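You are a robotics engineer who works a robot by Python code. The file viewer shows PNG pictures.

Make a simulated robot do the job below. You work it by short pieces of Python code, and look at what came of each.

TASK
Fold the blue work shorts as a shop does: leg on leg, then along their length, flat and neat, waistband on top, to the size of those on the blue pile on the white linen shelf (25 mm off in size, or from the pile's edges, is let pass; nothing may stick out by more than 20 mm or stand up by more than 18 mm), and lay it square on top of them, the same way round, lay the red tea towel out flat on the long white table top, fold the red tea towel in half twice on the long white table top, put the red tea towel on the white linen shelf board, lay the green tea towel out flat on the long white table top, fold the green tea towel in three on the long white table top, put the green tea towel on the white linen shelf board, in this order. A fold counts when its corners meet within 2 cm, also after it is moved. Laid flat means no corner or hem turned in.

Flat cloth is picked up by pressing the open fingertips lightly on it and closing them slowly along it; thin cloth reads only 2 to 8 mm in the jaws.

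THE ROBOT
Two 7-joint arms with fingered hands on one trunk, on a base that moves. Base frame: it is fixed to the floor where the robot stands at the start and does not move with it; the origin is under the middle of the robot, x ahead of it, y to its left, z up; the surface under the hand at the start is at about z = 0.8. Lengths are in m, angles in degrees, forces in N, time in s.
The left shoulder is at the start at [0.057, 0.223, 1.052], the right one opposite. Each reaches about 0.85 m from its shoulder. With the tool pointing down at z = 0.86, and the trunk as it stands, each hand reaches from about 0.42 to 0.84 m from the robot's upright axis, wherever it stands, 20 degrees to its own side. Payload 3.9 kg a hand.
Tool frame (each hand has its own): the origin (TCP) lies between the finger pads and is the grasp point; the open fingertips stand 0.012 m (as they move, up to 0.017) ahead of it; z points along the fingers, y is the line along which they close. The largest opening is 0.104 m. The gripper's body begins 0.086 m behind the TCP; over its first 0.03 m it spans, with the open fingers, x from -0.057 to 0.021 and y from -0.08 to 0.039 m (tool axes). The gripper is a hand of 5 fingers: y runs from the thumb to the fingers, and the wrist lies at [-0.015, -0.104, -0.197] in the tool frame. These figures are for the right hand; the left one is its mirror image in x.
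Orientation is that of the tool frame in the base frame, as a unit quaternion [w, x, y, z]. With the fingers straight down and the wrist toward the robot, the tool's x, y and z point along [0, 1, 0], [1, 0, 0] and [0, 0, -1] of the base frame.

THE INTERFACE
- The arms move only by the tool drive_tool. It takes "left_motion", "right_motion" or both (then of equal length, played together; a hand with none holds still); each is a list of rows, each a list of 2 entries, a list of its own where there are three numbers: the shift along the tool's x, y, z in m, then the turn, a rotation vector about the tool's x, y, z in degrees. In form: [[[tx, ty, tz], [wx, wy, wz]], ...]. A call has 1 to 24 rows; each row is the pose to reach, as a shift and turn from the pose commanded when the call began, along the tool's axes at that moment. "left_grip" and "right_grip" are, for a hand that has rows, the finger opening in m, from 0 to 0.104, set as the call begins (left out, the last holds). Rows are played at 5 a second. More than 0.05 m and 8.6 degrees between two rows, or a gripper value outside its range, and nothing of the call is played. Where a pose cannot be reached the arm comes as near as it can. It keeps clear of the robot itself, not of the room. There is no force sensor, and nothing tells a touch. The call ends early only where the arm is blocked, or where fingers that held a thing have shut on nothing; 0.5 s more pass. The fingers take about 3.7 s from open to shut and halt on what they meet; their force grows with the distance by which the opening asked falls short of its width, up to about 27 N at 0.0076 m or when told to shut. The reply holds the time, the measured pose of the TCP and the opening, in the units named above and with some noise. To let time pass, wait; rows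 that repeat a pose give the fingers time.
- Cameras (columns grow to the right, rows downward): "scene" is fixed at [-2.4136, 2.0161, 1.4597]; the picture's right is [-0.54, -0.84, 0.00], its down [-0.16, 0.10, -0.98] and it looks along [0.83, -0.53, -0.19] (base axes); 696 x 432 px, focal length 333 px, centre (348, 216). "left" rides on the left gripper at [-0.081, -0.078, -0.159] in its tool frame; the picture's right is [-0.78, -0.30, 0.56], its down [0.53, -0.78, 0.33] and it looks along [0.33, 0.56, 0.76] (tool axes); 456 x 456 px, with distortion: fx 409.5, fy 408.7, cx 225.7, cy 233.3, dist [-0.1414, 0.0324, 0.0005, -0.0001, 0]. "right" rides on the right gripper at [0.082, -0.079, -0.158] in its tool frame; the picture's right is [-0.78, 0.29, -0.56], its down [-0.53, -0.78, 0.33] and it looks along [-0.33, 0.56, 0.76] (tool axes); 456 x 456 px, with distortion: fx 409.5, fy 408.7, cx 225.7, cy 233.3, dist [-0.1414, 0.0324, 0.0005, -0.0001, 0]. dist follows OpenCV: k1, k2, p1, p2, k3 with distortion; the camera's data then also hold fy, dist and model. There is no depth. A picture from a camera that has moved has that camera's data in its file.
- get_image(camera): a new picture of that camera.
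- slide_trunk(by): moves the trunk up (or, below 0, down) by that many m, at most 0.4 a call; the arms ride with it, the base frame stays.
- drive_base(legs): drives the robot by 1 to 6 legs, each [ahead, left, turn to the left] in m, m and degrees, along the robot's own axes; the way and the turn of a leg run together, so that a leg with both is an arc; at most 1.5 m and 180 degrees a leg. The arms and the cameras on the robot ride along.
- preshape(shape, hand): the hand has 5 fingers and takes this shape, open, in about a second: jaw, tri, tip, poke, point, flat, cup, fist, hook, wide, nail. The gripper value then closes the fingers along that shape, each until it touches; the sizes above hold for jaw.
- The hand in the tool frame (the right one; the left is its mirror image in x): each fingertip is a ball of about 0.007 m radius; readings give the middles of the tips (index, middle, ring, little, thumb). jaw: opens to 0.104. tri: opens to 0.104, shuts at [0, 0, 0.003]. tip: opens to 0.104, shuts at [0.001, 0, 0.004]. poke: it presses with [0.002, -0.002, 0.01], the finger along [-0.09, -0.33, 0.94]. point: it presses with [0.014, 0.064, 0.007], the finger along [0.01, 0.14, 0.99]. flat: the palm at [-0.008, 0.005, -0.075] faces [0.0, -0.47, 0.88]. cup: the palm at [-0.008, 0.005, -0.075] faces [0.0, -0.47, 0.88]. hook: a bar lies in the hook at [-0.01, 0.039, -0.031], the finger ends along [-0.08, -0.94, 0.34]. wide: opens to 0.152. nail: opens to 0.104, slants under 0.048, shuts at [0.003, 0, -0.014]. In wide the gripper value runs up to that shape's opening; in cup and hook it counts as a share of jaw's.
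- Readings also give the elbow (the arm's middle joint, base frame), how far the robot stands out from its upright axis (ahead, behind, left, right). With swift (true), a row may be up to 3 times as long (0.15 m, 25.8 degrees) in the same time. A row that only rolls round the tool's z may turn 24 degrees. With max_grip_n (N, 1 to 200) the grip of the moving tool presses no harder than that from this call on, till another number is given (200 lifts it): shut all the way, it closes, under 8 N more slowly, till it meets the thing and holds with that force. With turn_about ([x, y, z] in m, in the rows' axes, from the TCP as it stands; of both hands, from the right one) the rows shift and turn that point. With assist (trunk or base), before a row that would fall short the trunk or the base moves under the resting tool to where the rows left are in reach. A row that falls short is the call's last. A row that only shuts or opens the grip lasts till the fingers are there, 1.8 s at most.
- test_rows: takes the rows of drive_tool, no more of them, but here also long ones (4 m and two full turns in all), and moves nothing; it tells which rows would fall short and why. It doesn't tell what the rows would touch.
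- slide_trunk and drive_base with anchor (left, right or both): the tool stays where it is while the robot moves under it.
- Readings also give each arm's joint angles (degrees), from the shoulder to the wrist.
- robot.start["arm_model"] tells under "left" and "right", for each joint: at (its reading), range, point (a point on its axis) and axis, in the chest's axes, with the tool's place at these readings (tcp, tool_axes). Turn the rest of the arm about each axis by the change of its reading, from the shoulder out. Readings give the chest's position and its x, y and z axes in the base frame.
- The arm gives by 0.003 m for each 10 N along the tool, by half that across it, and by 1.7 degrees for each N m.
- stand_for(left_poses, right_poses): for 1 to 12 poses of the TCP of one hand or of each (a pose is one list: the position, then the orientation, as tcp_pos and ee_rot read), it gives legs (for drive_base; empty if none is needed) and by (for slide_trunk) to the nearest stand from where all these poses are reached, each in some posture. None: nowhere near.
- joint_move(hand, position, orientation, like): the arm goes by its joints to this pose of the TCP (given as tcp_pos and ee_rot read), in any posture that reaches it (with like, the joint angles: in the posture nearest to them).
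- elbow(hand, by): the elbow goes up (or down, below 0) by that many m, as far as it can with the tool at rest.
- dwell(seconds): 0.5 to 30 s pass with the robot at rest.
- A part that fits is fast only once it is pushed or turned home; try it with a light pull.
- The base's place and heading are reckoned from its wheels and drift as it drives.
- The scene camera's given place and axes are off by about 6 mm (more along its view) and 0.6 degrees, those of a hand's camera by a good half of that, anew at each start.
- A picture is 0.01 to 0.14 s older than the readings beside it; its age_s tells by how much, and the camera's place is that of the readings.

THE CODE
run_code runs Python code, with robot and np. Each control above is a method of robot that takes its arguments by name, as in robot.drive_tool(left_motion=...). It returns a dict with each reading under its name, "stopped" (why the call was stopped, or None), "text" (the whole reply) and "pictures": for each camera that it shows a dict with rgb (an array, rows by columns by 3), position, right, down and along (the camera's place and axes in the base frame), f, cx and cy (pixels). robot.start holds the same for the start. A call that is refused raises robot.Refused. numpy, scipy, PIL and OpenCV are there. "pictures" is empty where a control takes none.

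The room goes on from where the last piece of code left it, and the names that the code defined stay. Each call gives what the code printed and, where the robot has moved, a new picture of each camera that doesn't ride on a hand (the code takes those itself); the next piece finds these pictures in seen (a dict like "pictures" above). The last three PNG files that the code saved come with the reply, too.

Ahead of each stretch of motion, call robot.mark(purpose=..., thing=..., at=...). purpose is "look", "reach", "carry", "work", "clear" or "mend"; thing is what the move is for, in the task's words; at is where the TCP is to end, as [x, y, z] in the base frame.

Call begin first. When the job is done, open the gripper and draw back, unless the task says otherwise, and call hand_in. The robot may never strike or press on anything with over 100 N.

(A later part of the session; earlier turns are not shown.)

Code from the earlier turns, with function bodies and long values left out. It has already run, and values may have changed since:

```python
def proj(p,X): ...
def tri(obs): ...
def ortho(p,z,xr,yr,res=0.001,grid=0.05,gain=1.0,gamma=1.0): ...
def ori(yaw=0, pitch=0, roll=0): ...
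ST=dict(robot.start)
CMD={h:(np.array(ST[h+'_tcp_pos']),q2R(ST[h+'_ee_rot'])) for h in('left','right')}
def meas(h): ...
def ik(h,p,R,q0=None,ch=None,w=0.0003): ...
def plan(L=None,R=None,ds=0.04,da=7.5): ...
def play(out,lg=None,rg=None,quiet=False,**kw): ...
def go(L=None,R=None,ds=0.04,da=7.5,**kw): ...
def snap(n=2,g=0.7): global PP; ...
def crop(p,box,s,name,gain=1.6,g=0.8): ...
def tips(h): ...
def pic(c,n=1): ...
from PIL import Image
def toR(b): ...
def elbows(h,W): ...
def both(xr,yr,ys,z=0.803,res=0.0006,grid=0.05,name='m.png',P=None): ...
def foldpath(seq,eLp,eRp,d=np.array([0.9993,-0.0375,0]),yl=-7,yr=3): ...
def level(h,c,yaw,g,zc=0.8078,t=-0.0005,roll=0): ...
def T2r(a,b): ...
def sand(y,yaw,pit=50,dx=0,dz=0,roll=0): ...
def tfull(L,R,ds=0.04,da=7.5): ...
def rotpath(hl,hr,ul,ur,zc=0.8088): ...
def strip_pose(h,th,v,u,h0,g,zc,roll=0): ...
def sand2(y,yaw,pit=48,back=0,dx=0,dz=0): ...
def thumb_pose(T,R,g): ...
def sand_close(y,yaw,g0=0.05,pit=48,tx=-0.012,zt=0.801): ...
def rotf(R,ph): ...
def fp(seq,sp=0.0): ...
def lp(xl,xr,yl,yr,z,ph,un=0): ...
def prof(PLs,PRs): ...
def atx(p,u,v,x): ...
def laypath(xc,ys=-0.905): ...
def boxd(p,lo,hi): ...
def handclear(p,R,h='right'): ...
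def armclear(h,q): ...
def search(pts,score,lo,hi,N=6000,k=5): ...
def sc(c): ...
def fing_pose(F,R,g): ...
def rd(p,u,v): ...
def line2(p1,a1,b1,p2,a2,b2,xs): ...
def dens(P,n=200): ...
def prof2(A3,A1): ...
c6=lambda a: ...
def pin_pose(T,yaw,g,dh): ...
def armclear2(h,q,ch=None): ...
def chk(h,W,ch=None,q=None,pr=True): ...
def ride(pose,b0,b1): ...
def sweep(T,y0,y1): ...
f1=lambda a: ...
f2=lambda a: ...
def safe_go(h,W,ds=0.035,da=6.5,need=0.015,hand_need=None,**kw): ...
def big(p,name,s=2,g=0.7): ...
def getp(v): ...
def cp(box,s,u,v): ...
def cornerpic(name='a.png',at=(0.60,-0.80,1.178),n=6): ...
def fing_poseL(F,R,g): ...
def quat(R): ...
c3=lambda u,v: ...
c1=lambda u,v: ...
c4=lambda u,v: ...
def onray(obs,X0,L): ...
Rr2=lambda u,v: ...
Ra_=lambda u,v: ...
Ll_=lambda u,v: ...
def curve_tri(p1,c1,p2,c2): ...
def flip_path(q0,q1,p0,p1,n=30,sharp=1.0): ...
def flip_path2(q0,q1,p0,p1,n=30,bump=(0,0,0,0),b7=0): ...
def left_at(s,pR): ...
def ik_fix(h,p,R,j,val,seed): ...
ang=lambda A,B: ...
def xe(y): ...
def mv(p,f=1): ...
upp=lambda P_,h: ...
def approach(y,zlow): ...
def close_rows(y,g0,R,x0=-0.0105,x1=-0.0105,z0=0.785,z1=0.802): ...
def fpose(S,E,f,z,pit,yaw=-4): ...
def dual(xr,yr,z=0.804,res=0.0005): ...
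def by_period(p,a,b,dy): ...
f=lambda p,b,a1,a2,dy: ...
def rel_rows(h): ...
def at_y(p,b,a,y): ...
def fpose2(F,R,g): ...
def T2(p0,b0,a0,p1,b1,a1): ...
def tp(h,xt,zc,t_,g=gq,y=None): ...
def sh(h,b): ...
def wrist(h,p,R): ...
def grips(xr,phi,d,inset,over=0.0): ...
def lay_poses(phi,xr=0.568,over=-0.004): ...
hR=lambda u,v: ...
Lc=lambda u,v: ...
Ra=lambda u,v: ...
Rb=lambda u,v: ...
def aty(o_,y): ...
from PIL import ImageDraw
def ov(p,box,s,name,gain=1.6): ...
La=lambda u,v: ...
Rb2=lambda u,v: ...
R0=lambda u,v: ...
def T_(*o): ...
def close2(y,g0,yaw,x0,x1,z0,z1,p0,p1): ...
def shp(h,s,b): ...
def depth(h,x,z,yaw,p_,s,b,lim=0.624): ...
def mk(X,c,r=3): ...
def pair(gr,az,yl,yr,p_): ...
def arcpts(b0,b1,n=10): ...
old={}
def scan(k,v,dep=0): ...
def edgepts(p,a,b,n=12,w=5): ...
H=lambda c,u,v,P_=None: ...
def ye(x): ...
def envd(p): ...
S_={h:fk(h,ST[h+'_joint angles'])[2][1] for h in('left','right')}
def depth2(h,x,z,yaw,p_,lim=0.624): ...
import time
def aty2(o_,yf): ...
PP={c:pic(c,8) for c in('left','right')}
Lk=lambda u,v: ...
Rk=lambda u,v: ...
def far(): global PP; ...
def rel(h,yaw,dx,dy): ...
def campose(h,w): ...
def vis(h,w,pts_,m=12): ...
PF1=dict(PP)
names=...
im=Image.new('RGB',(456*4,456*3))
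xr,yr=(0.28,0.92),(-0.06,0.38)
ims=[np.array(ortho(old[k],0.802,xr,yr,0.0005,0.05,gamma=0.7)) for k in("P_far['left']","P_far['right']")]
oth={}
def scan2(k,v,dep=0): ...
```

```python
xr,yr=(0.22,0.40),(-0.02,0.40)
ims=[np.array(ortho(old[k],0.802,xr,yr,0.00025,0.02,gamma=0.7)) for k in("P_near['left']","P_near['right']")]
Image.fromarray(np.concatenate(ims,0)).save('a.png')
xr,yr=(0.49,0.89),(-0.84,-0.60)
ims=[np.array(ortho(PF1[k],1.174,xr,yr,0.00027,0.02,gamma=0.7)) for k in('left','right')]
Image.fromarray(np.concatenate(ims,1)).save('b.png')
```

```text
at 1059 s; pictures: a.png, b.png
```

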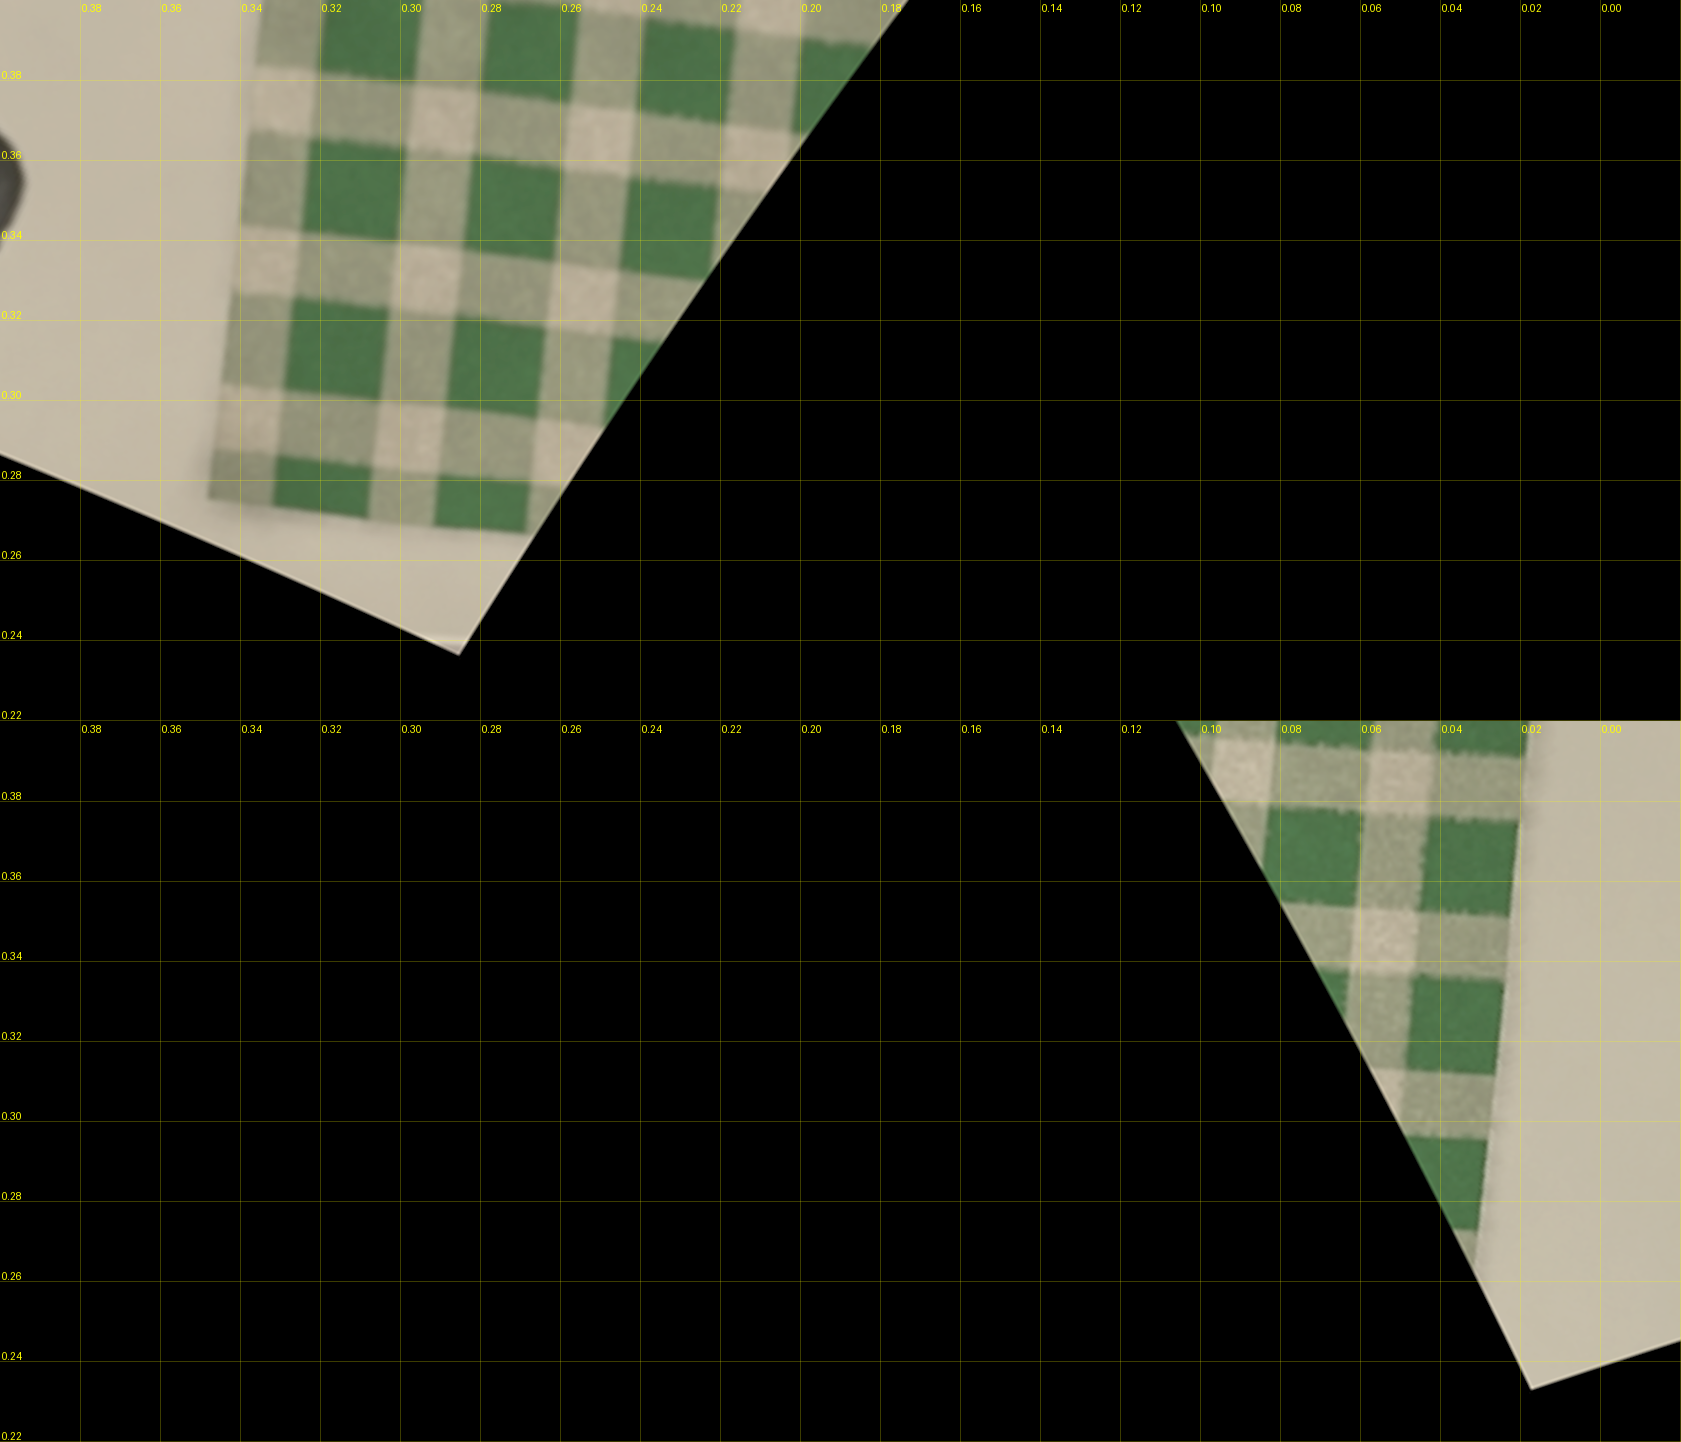

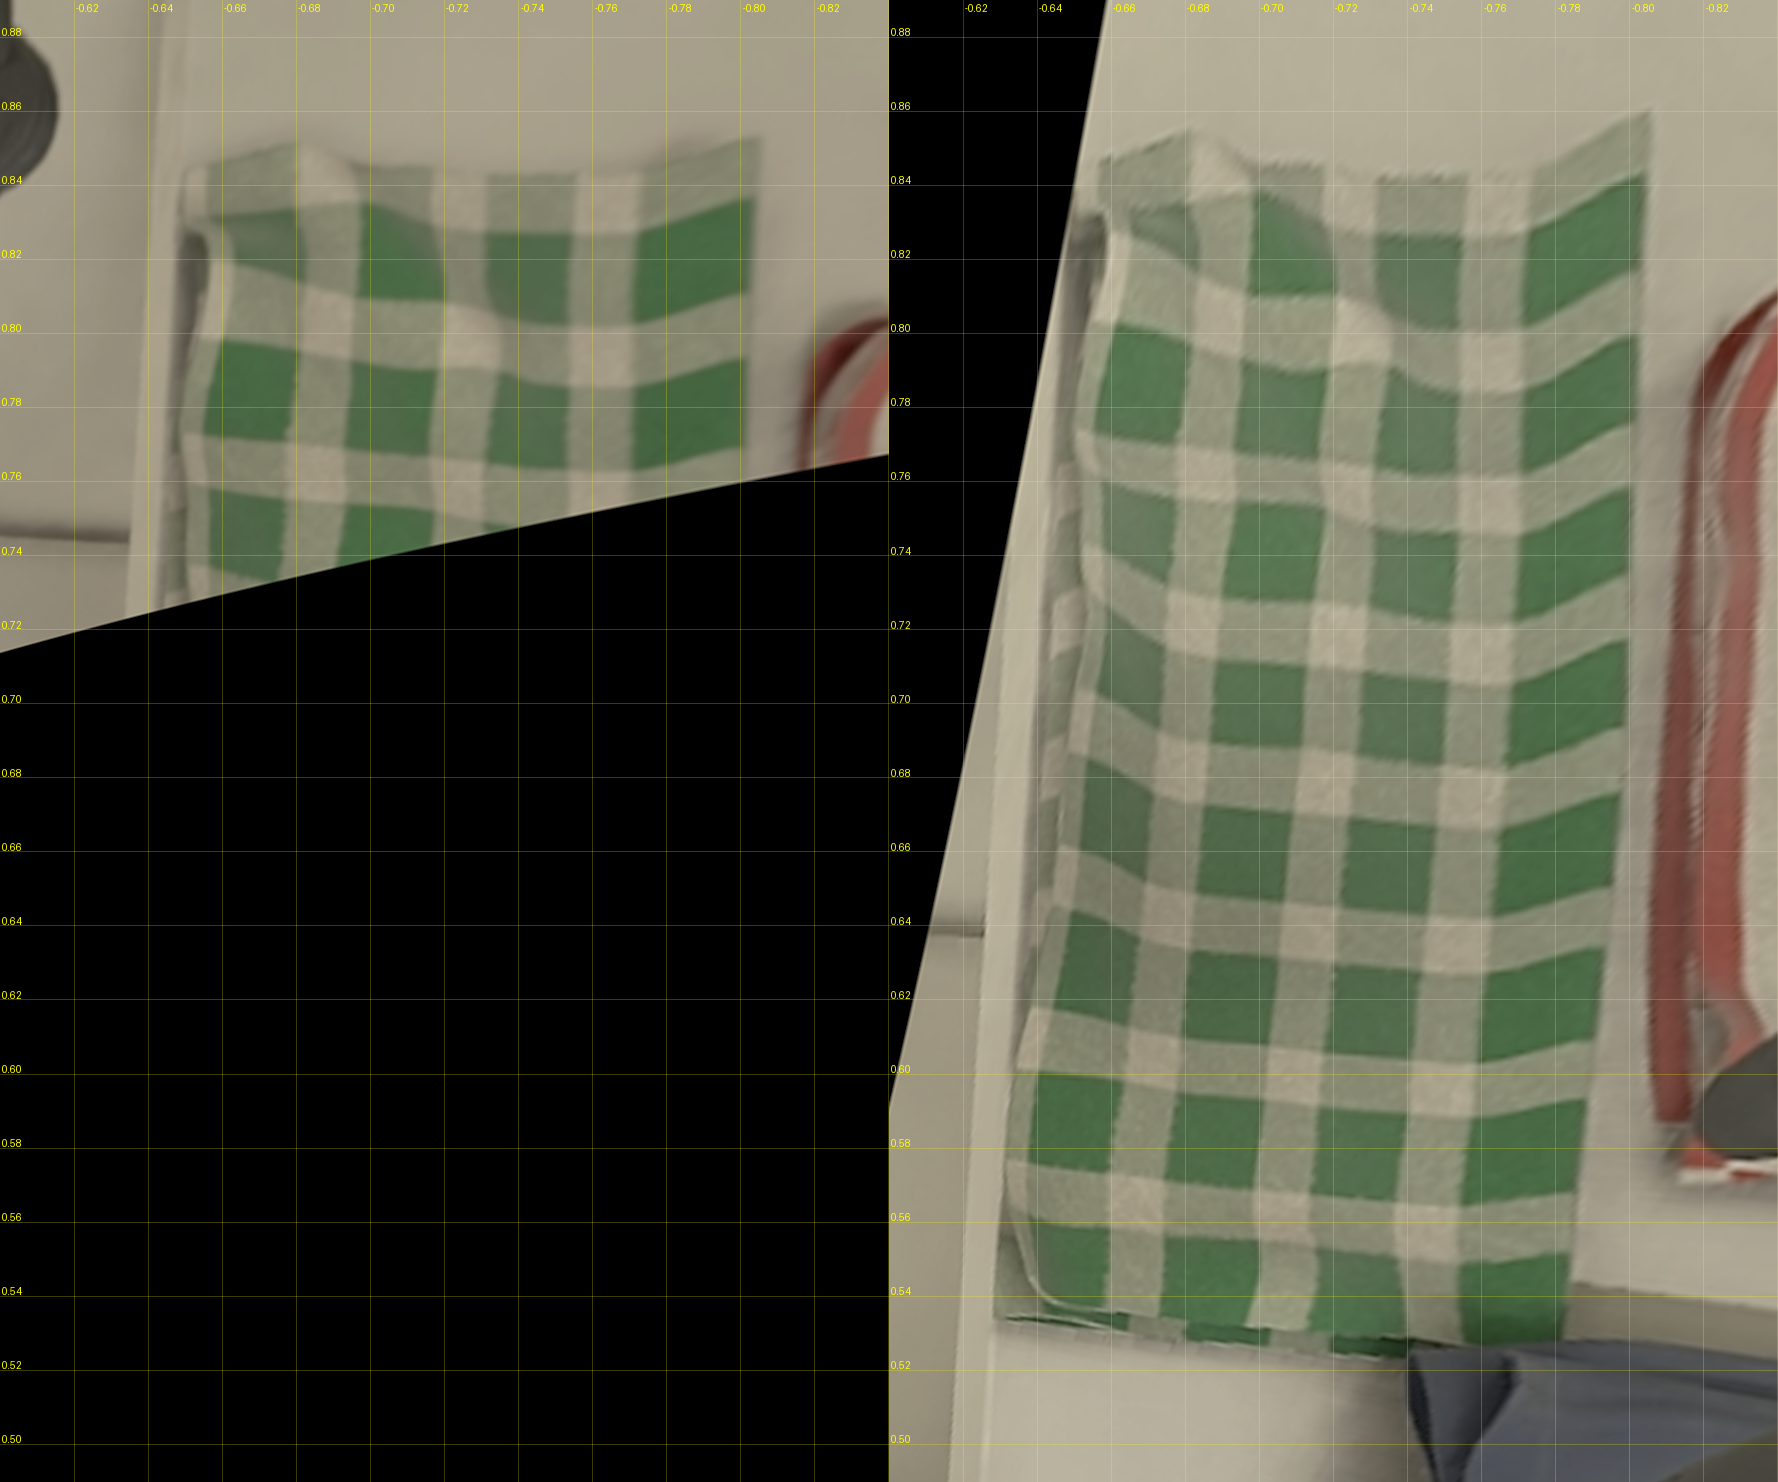

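```python
T=[[0.54,-0.631,1.19],[0.533,-0.628,1.17],[0.528,-0.70,1.172],[0.525,-0.778,1.172],[0.525,-0.778,1.185]]
out=[]
for x in np.arange(0.42,0.56,0.015):
  for y in np.arange(-0.64,-0.52,0.015):
    for z in(1.18,1.195,1.21,1.225,1.24):
      for yw in(-70,-60,-50,-40):
        for p_ in(35,42,50):
            w=(np.array([x,y,z]),ori(yw,p_,0))
            if np.linalg.norm(wrist('right',*w)-S_['right'])>0.615: continue
            ok,q=vis('right',w,T,6)
            if not all(ok) or handclear(*w,'right')<0.015: continue
            dv=np.array(T[0])-q['position'];D=np.linalg.norm(dv)
            out.append((np.linalg.norm(w[0]-[0.525,-0.62,1.16])+max(0,0.47-q['position'][0]),x,y,z,yw,p_,np.round(q['position'],3),round(np.degrees(np.arcsin(-dv[2]/D)))))
out.sort(key=lambda t:t[0]);print(len(out));n_=0
for o_ in out[:60]:
    w=(np.array(o_[1:4]),ori(o_[4],o_[5],0));q,e,ea=ik('right',*w)
    if e<0.001 and n_<14: n_+=1;print(np.round(o_[:6],3),o_[6:],q,e,round(armclear2('right',q),3))
```

```text
860
[ 5.30e-02  5.10e-01 -6.10e-01  1.21e+00 -6.00e+01  5.00e+01] (array([ 0.491, -0.424,  1.252]), 16) [119. -19. -99.  67.  32. -80.  96.] 0.0 0.082
[ 5.80e-02  5.10e-01 -5.95e-01  1.21e+00 -6.00e+01  5.00e+01] (array([ 0.491, -0.409,  1.252]), 15) [119. -20. -98.  68.  31. -83.  96.] 0.0 0.083
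[ 5.90e-02  4.95e-01 -6.10e-01  1.21e+00 -6.00e+01  5.00e+01] (array([ 0.476, -0.424,  1.252]), 16) [ 120.  -17. -100.   72.   32.  -82.   97.] 0.0 0.087
[  0.063   0.495  -0.595   1.21  -60.     50.   ] (array([ 0.476, -0.409,  1.252]), 15) [ 121.  -18. -100.   73.   33.  -84.   98.] 0.0 0.092
[  0.065   0.525  -0.625   1.225 -60.     50.   ] (array([ 0.506, -0.439,  1.267]), 22) [116. -21. -95.  60.  28. -77.  90.] 0.0 0.07
[  0.067   0.51   -0.625   1.225 -60.     42.   ] (array([ 0.495, -0.446,  1.291]), 28) [122. -19. -97.  60.  43. -75.  87.] 0.0 0.098
[  0.067   0.51   -0.625   1.225 -60.     50.   ] (array([ 0.491, -0.439,  1.267]), 21) [ 121.  -18. -100.   65.   33.  -78.   94.] 0.0 0.092
[  0.067   0.51   -0.61    1.225 -60.     50.   ] (array([ 0.491, -0.424,  1.267]), 20) [121. -19. -99.  66.  34. -80.  95.] 0.0 0.092
[  0.068   0.525  -0.64    1.225 -60.     42.   ] (array([ 0.51 , -0.461,  1.291]), 30) [116. -21. -90.  53.  35. -74.  81.] 0.0008 0.072
[  0.068   0.525  -0.64    1.225 -60.     50.   ] (array([ 0.506, -0.454,  1.267]), 23) [ 120.  -21. -102.   58.   34.  -73.   93.] 0.0 0.087
[  0.07    0.51   -0.64    1.225 -60.     42.   ] (array([ 0.495, -0.461,  1.291]), 30) [122. -18. -99.  59.  44. -73.  87.] 0.0 0.094
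[  0.07    0.51   -0.64    1.225 -60.     50.   ] (array([ 0.491, -0.454,  1.267]), 23) [ 120.  -18. -100.   64.   33.  -76.   94.] 0.0 0.087
[  0.071   0.51   -0.595   1.225 -60.     50.   ] (array([ 0.491, -0.409,  1.267]), 19) [121. -20. -97.  67.  33. -82.  94.] 0.0 0.093
[  0.072   0.495  -0.625   1.225 -60.     50.   ] (array([ 0.476, -0.439,  1.267]), 21) [121. -16. -99.  70.  33. -80.  95.] 0.0 0.09
at 1059 s; pictures: none, as the robot has not moved
```

```python
w=(np.array([0.512,-0.612,1.217]),ori(-58,50,0));print(vis('right',w,T,6)[0])
robot.mark(purpose='reach',thing='green tea towel',at=w[0].tolist())
ok=safe_go('right',[(np.array([0.495,-0.612,1.262]),ori(-50,38,0)),w],0.02,5)
if ok:
    snap(8);PF2=dict(PP);print(tips('right'))
    print(proj(PP['right'],T))
```

```text
[True, True, True, True, True]
arm 0.101 hand body 0.049 every row is in reach
t 1060.8 stop None base [0.0428, -0.207, -62.3] chest [0.0399, -0.1974, 1.152] trunk [-0.268, 0.124]
  left [ 0.7888 -0.6045  1.2771] err [-0.0012  0.0005  0.0021] 0.4 gap 0.0525 q [114.5, 43.0, -72.6, 45.1, 64.2, -61.3, 12.6]
  right [ 0.5112 -0.6103  1.2175] err [-0.0008  0.0017  0.0005] 0.2 gap 0.0522 q [116.3, -17.4, -94.2, 68.8, 27.2, -80.4, 91.9]
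elbow [0.092, -0.532, 1.269]
[[ 0.5298 -0.6277  1.2399]
 [ 0.5142 -0.6366  1.2402]
 [ 0.4994 -0.6435  1.2441]
 [ 0.4836 -0.6444  1.252 ]
 [ 0.501  -0.594   1.1897]]
[[148.40271389 307.62550514]
 [135.21274332 345.81514034]
 [185.41306188 328.1795631 ]
 [214.83162255 316.62524444]
 [223.41097569 304.95352381]]
at 1061 s; pictures: scene, h.png
```

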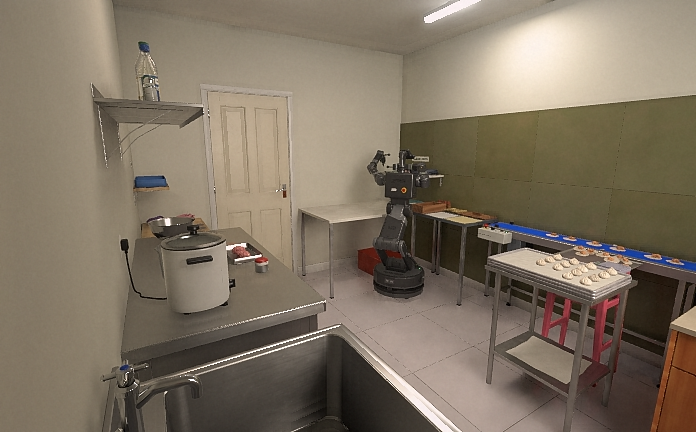

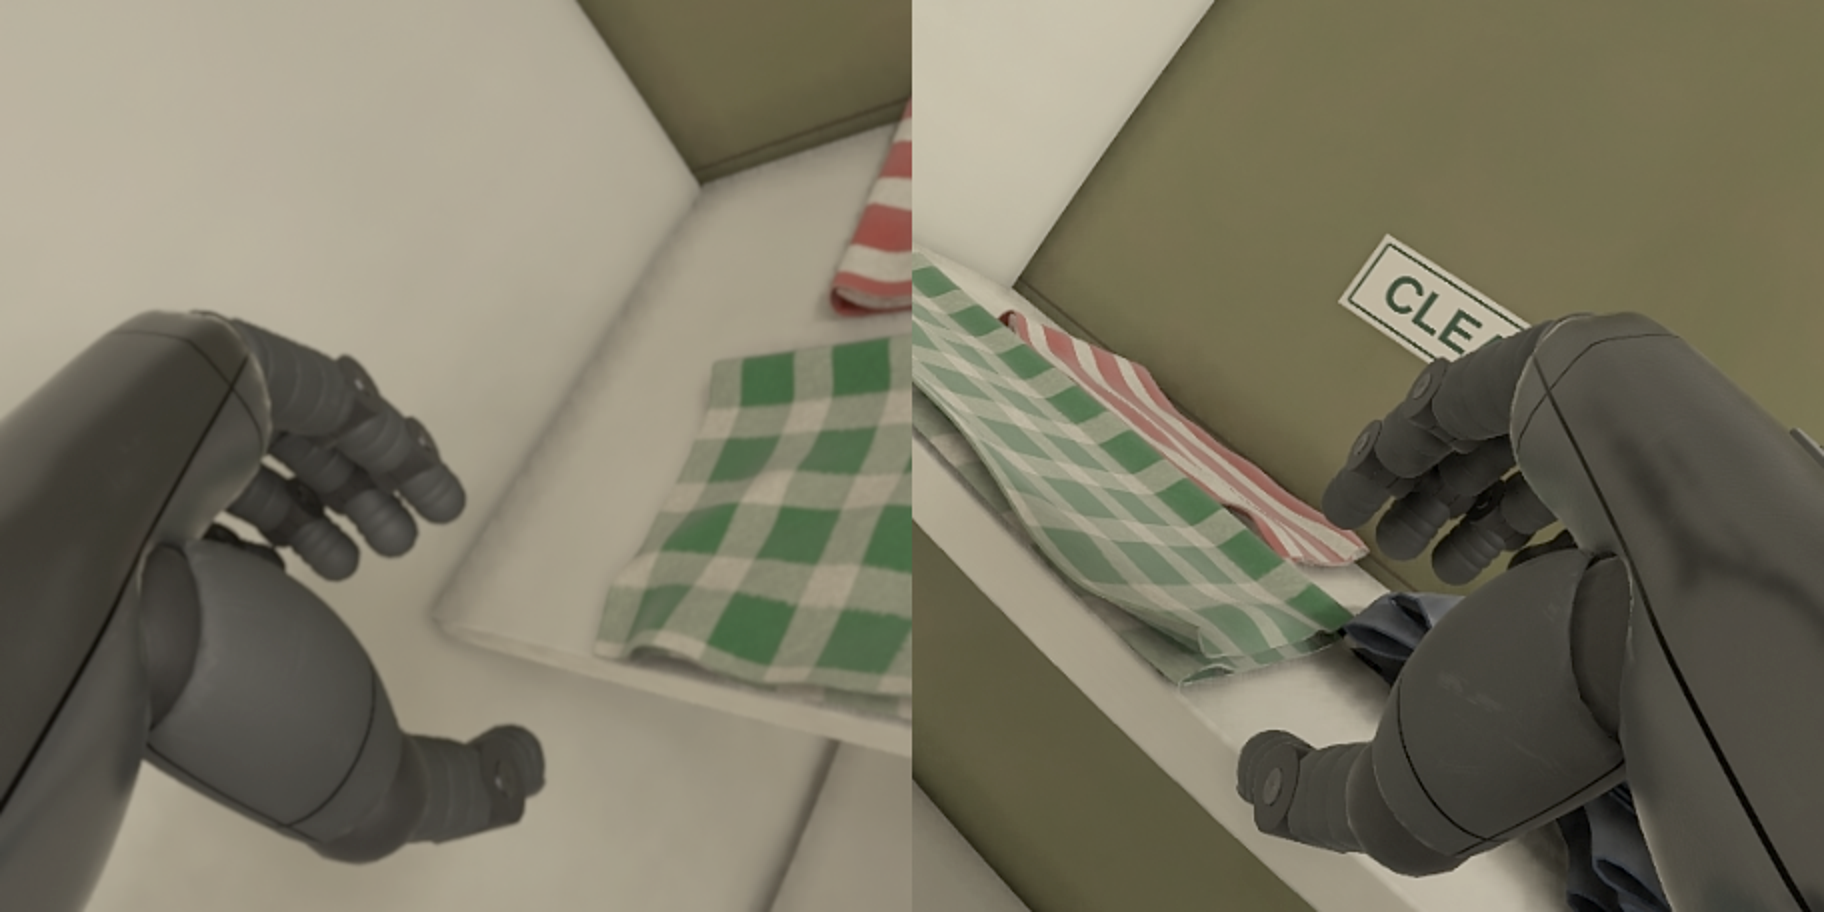

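```python
PP['right']=pic('right',12);PF2=dict(PP)
crop(PP['right'],(90,270,240,360),12,'a.png',1.6)
```

```text
at 1061 s; pictures: a.png
```

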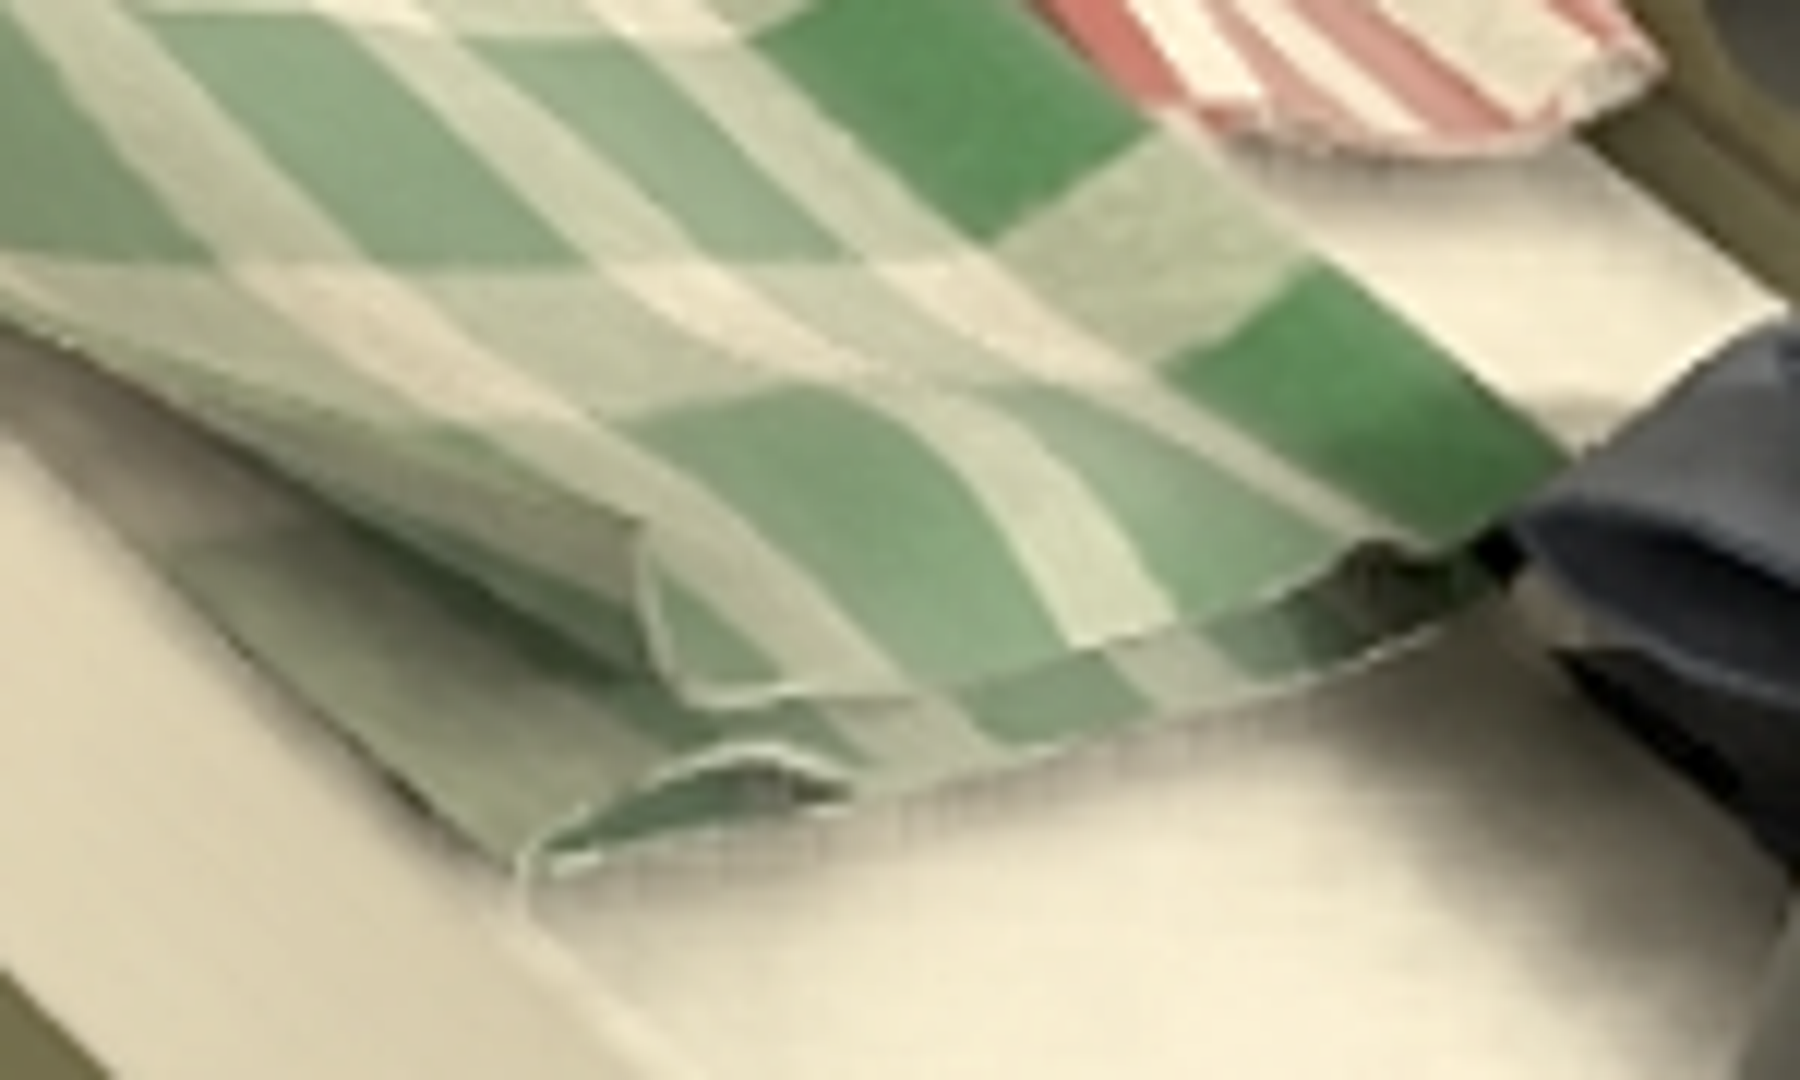

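```python
A1=lambda u,v:(PF1['right'],35+u/10-.5,270+v/10-.5)
A2=lambda u,v:(PF2['right'],90+u/12-.5,270+v/12-.5)
pts3={}
for nm,a_,b_ in(('hem corner',(322,456),(640,525)),('crease end',(252,614),(522,875)),('band1',(597,520),(785,688)),('band1b',(765,515),(915,692)),('band2',(1015,497),(1075,648)),('inner9end',(690,570),(875,770)),('inner10',(1100,545),(1160,715)),('g4',(1648,188),(1322,258))):
    X,e=tri([A1(*a_),A2(*b_)]);pts3[nm]=X;print(nm,X.round(4),e)
print(np.linalg.norm(pts3['hem corner']-pts3['crease end']))
X,e=tri([(PF1['left'],280+115/7-.5,160+1155/7-.5),(PF1['right'],8/11-.5,55+125/11-.5)]);print('left hem corner',X.round(4),e)
X,e=tri([(PF1['left'],280+330/7-.5,160+1115/7-.5),(PF1['right'],130/11-.5,55+255/11-.5)]);print('arch',X.round(4),e)
X,e=tri([(PF1['left'],280+535/7-.5,160+135/7-.5),(PF1['right'],1240/11-.5,55+385/11-.5)]);print('far left',X.round(4),e)
```

```text
hem corner [ 0.5405 -0.6311  1.1855] [0.0002, 0.0002]
crease end [ 0.5359 -0.6311  1.1693] [0.0001, 0.0001]
band1 [ 0.5368 -0.6579  1.1741] [0.0001, 0.0001]
band1b [ 0.5347 -0.673   1.1731] [0.0003, 0.0003]
band2 [ 0.5329 -0.697   1.1727] [0.0002, 0.0002]
inner9end [ 0.5325 -0.6663  1.1708] [0.0001, 0.0001]
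inner10 [ 0.528  -0.7053  1.1701] [0.0, 0.0]
g4 [ 0.5483 -0.7747  1.1823] [0.0006, 0.0006]
0.016807932543280276
left hem corner [ 0.8443 -0.6512  1.1738] [0.0002, 0.0002]
arch [ 0.8089 -0.6525  1.1856] [0.0001, 0.0001]
far left [ 0.8405 -0.7906  1.1862] [0.0002, 0.0002]
at 1061 s; pictures: none, as the robot has not moved
```

```python
Rr=ori(-58,50,0);p_m,R_m=meas('right');off=tips('right')[1]-CMD['right'][0]
mid=lambda F:(np.array(F)-off,Rr)
W=[mid([0.538,-0.650,1.207]),mid([0.541,-0.652,1.186]),mid([0.541,-0.646,1.182]),mid([0.540,-0.638,1.180]),mid([0.540,-0.638,1.1768])]
for w in W:
    th=w[0]+Rr@[0,-0.034,0.003];print(w[0].round(3),'thumb',th.round(3),round(envd(th)-0.009,4))
print(chk('right',W)[0]);t=tfull(None,W);print(t)
```

```text
[ 0.536 -0.625  1.184] thumb [ 0.525 -0.609  1.156] 0.0039
[ 0.539 -0.627  1.163] thumb [ 0.528 -0.611  1.135] 0.002
[ 0.539 -0.621  1.159] thumb [ 0.528 -0.605  1.131] 0.0085
[ 0.538 -0.613  1.157] thumb [ 0.527 -0.597  1.129] 0.0167
[ 0.538 -0.613  1.154] thumb [ 0.527 -0.597  1.126] 0.0177
[ 0.536 -0.625  1.184] [109. -21. -94.  61.  20. -77.  90.] 0.0 elbow [ 0.115 -0.527  1.23 ] arm 0.039 hand -0.004
[ 0.539 -0.627  1.163] [103. -21. -90.  61.  13. -77.  88.] 0.0005 elbow [ 0.118 -0.533  1.201] arm 0.018 hand -0.012
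[ 0.539 -0.621  1.159] [102. -21. -90.  62.  12. -78.  88.] 0.0013 elbow [ 0.118 -0.533  1.196] arm 0.015 hand -0.012
[ 0.538 -0.613  1.157] [102. -21. -90.  63.  12. -80.  89.] 0.0019 elbow [ 0.118 -0.533  1.196] arm 0.015 hand -0.007
[ 0.538 -0.613  1.154] [102. -21. -90.  63.  11. -80.  89.] 0.0019 elbow [ 0.118 -0.533  1.196] arm 0.015 hand -0.01
0.015010997292064676
every row is in reach
at 1061 s; pictures: scene
```

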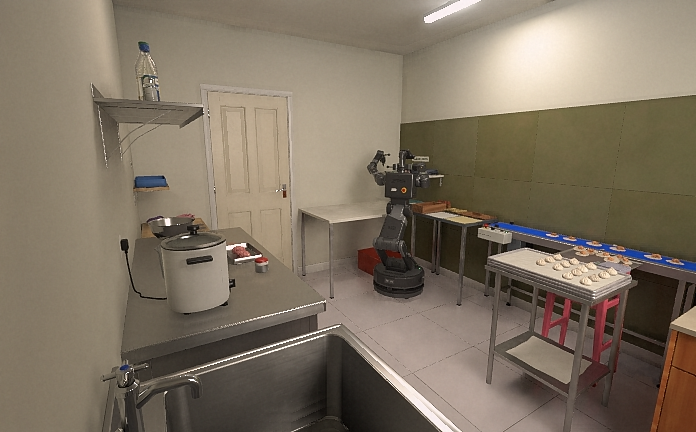

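```python
Rr=ori(-53,40,0);fm=np.array(ST['right_fingertips'][1]);err=np.array([-0.0008,0.0015,0.0005])
mid=lambda F:(np.array(F)-Rr@fm-err,Rr)
W=[mid([0.538,-0.647,1.207]),mid([0.541,-0.650,1.186]),mid([0.541,-0.645,1.182]),mid([0.540,-0.638,1.180]),mid([0.540,-0.638,1.1768])]
for w in W:
    F=w[0]+err+np.array(ST['right_fingertips'])@Rr.T;print(F[0].round(3),'thumb',F[4].round(3),round(envd(F[4])-0.009,4))
a1=chk('right',W)[0];t=tfull(None,W);print(a1,t)
if t.startswith('every') and a1>0.012:
    robot.mark(purpose='work',thing='green tea towel',at=W[-1][0].tolist())
    P_=plan(None,W,[0.012,0.007,0.004,0.004,0.002],5);P_['right']+=[W[-1]]*4
    play(P_);print(tips('right'),ST['right_elbow']);snap(4)
```

```text
[ 0.553 -0.637  1.207] thumb [ 0.516 -0.599  1.165] 0.0128
[ 0.556 -0.64   1.186] thumb [ 0.519 -0.602  1.144] 0.0099
[ 0.556 -0.635  1.182] thumb [ 0.519 -0.597  1.14 ] 0.0149
[ 0.555 -0.628  1.18 ] thumb [ 0.518 -0.59   1.138] 0.0219
[ 0.555 -0.628  1.176] thumb [ 0.518 -0.59   1.135] 0.0219
[ 0.531 -0.62   1.188] [113. -18. -91.  61.  35. -71.  83.] 0.0 elbow [ 0.101 -0.534  1.253] arm 0.054 hand 0.003
[ 0.534 -0.623  1.167] [111. -18. -93.  61.  33. -71.  85.] 0.0 elbow [ 0.102 -0.537  1.242] arm 0.044 hand -0.012
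[ 0.534 -0.618  1.163] [111. -18. -93.  62.  33. -71.  86.] 0.0 elbow [ 0.102 -0.537  1.242] arm 0.044 hand -0.009
[ 0.533 -0.611  1.161] [111. -19. -94.  63.  33. -72.  86.] 0.0 elbow [ 0.106 -0.533  1.241] arm 0.045 hand -0.005
[ 0.533 -0.611  1.158] [111. -19. -94.  63.  33. -72.  87.] 0.0 elbow [ 0.106 -0.533  1.241] arm 0.045 hand -0.009
0.04413819388128362 every row is in reach
t 1064.2 stop None base [0.0428, -0.207, -62.3] chest [0.0396, -0.1973, 1.152] trunk [-0.268, 0.124]
  left [ 0.789  -0.6044  1.2767] err [-0.001   0.0006  0.0017] 0.4 gap 0.0525 q [114.4, 43.0, -72.5, 45.0, 64.2, -61.2, 12.5]
  right [ 0.5324 -0.6097  1.1605] err [-0.0009  0.001   0.0024] 0.7 gap 0.053 q [110.2, -18.2, -92.6, 64.4, 30.7, -73.1, 86.4]
[[ 0.5541 -0.6293  1.1798]
 [ 0.5403 -0.639   1.18  ]
 [ 0.5261 -0.6469  1.1833]
 [ 0.5113 -0.6504  1.1924]
 [ 0.5185 -0.5908  1.136 ]] [0.101, -0.538, 1.238]
at 1064 s; pictures: scene, h.png
```

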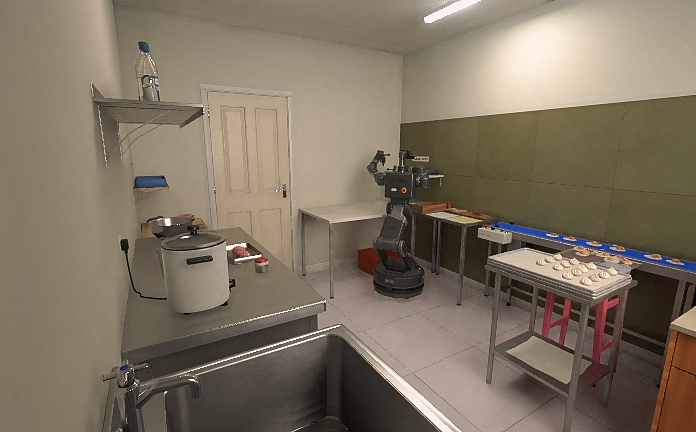

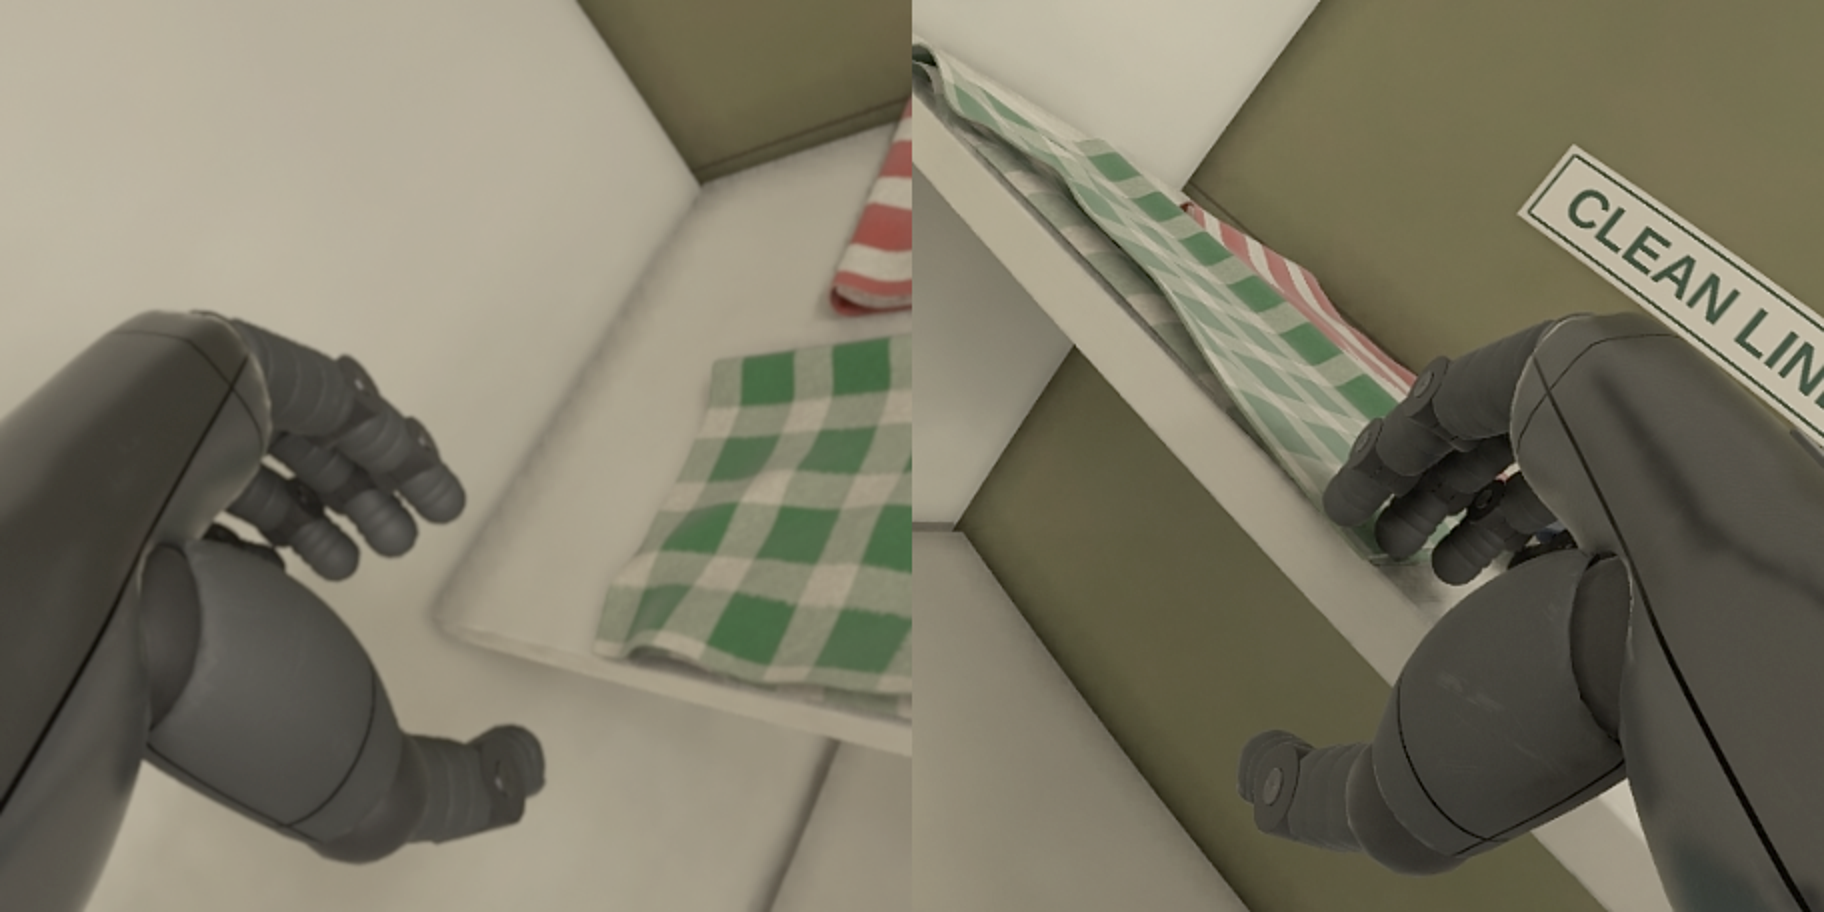

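```python
w=(np.array([0.512,-0.606,1.217]),ori(-57,47,0));print(vis('right',w,T,6)[0])
robot.mark(purpose='clear',thing='green tea towel',at=w[0].tolist())
W=[(CMD['right'][0]+[0,0,0.008],CMD['right'][1]),(CMD['right'][0]+[-0.002,0.001,0.028],CMD['right'][1]),w]
go(None,W,[0.004,0.01,0.016],5)
time.sleep(2.0)
snap(12);PF3=dict(PP)
uv=proj(PP['right'],T);print(uv)
crop(PP['right'],(90,250,240,350),12,'a.png',1.6)
```

```text
[True, True, True, True, True]
t 1066.5 stop None base [0.0428, -0.207, -62.3] chest [0.0401, -0.1975, 1.1521] trunk [-0.268, 0.124]
  left [ 0.7893 -0.6046  1.2765] err [-0.0007  0.0004  0.0015] 0.4 gap 0.0525 q [114.4, 43.0, -72.5, 45.0, 64.2, -61.3, 12.5]
  right [ 0.5118 -0.6045  1.2173] err [-0.0002  0.0015  0.0003] 0.3 gap 0.0515 q [115.8, -17.1, -91.6, 68.6, 29.0, -80.0, 89.0]
[[156.54471773 303.55760447]
 [143.19487454 340.07631429]
 [194.13252197 322.34382457]
 [224.68085638 310.41613629]
 [233.32666581 299.21186347]]
at 1066 s; pictures: scene, h.png, a.png
```

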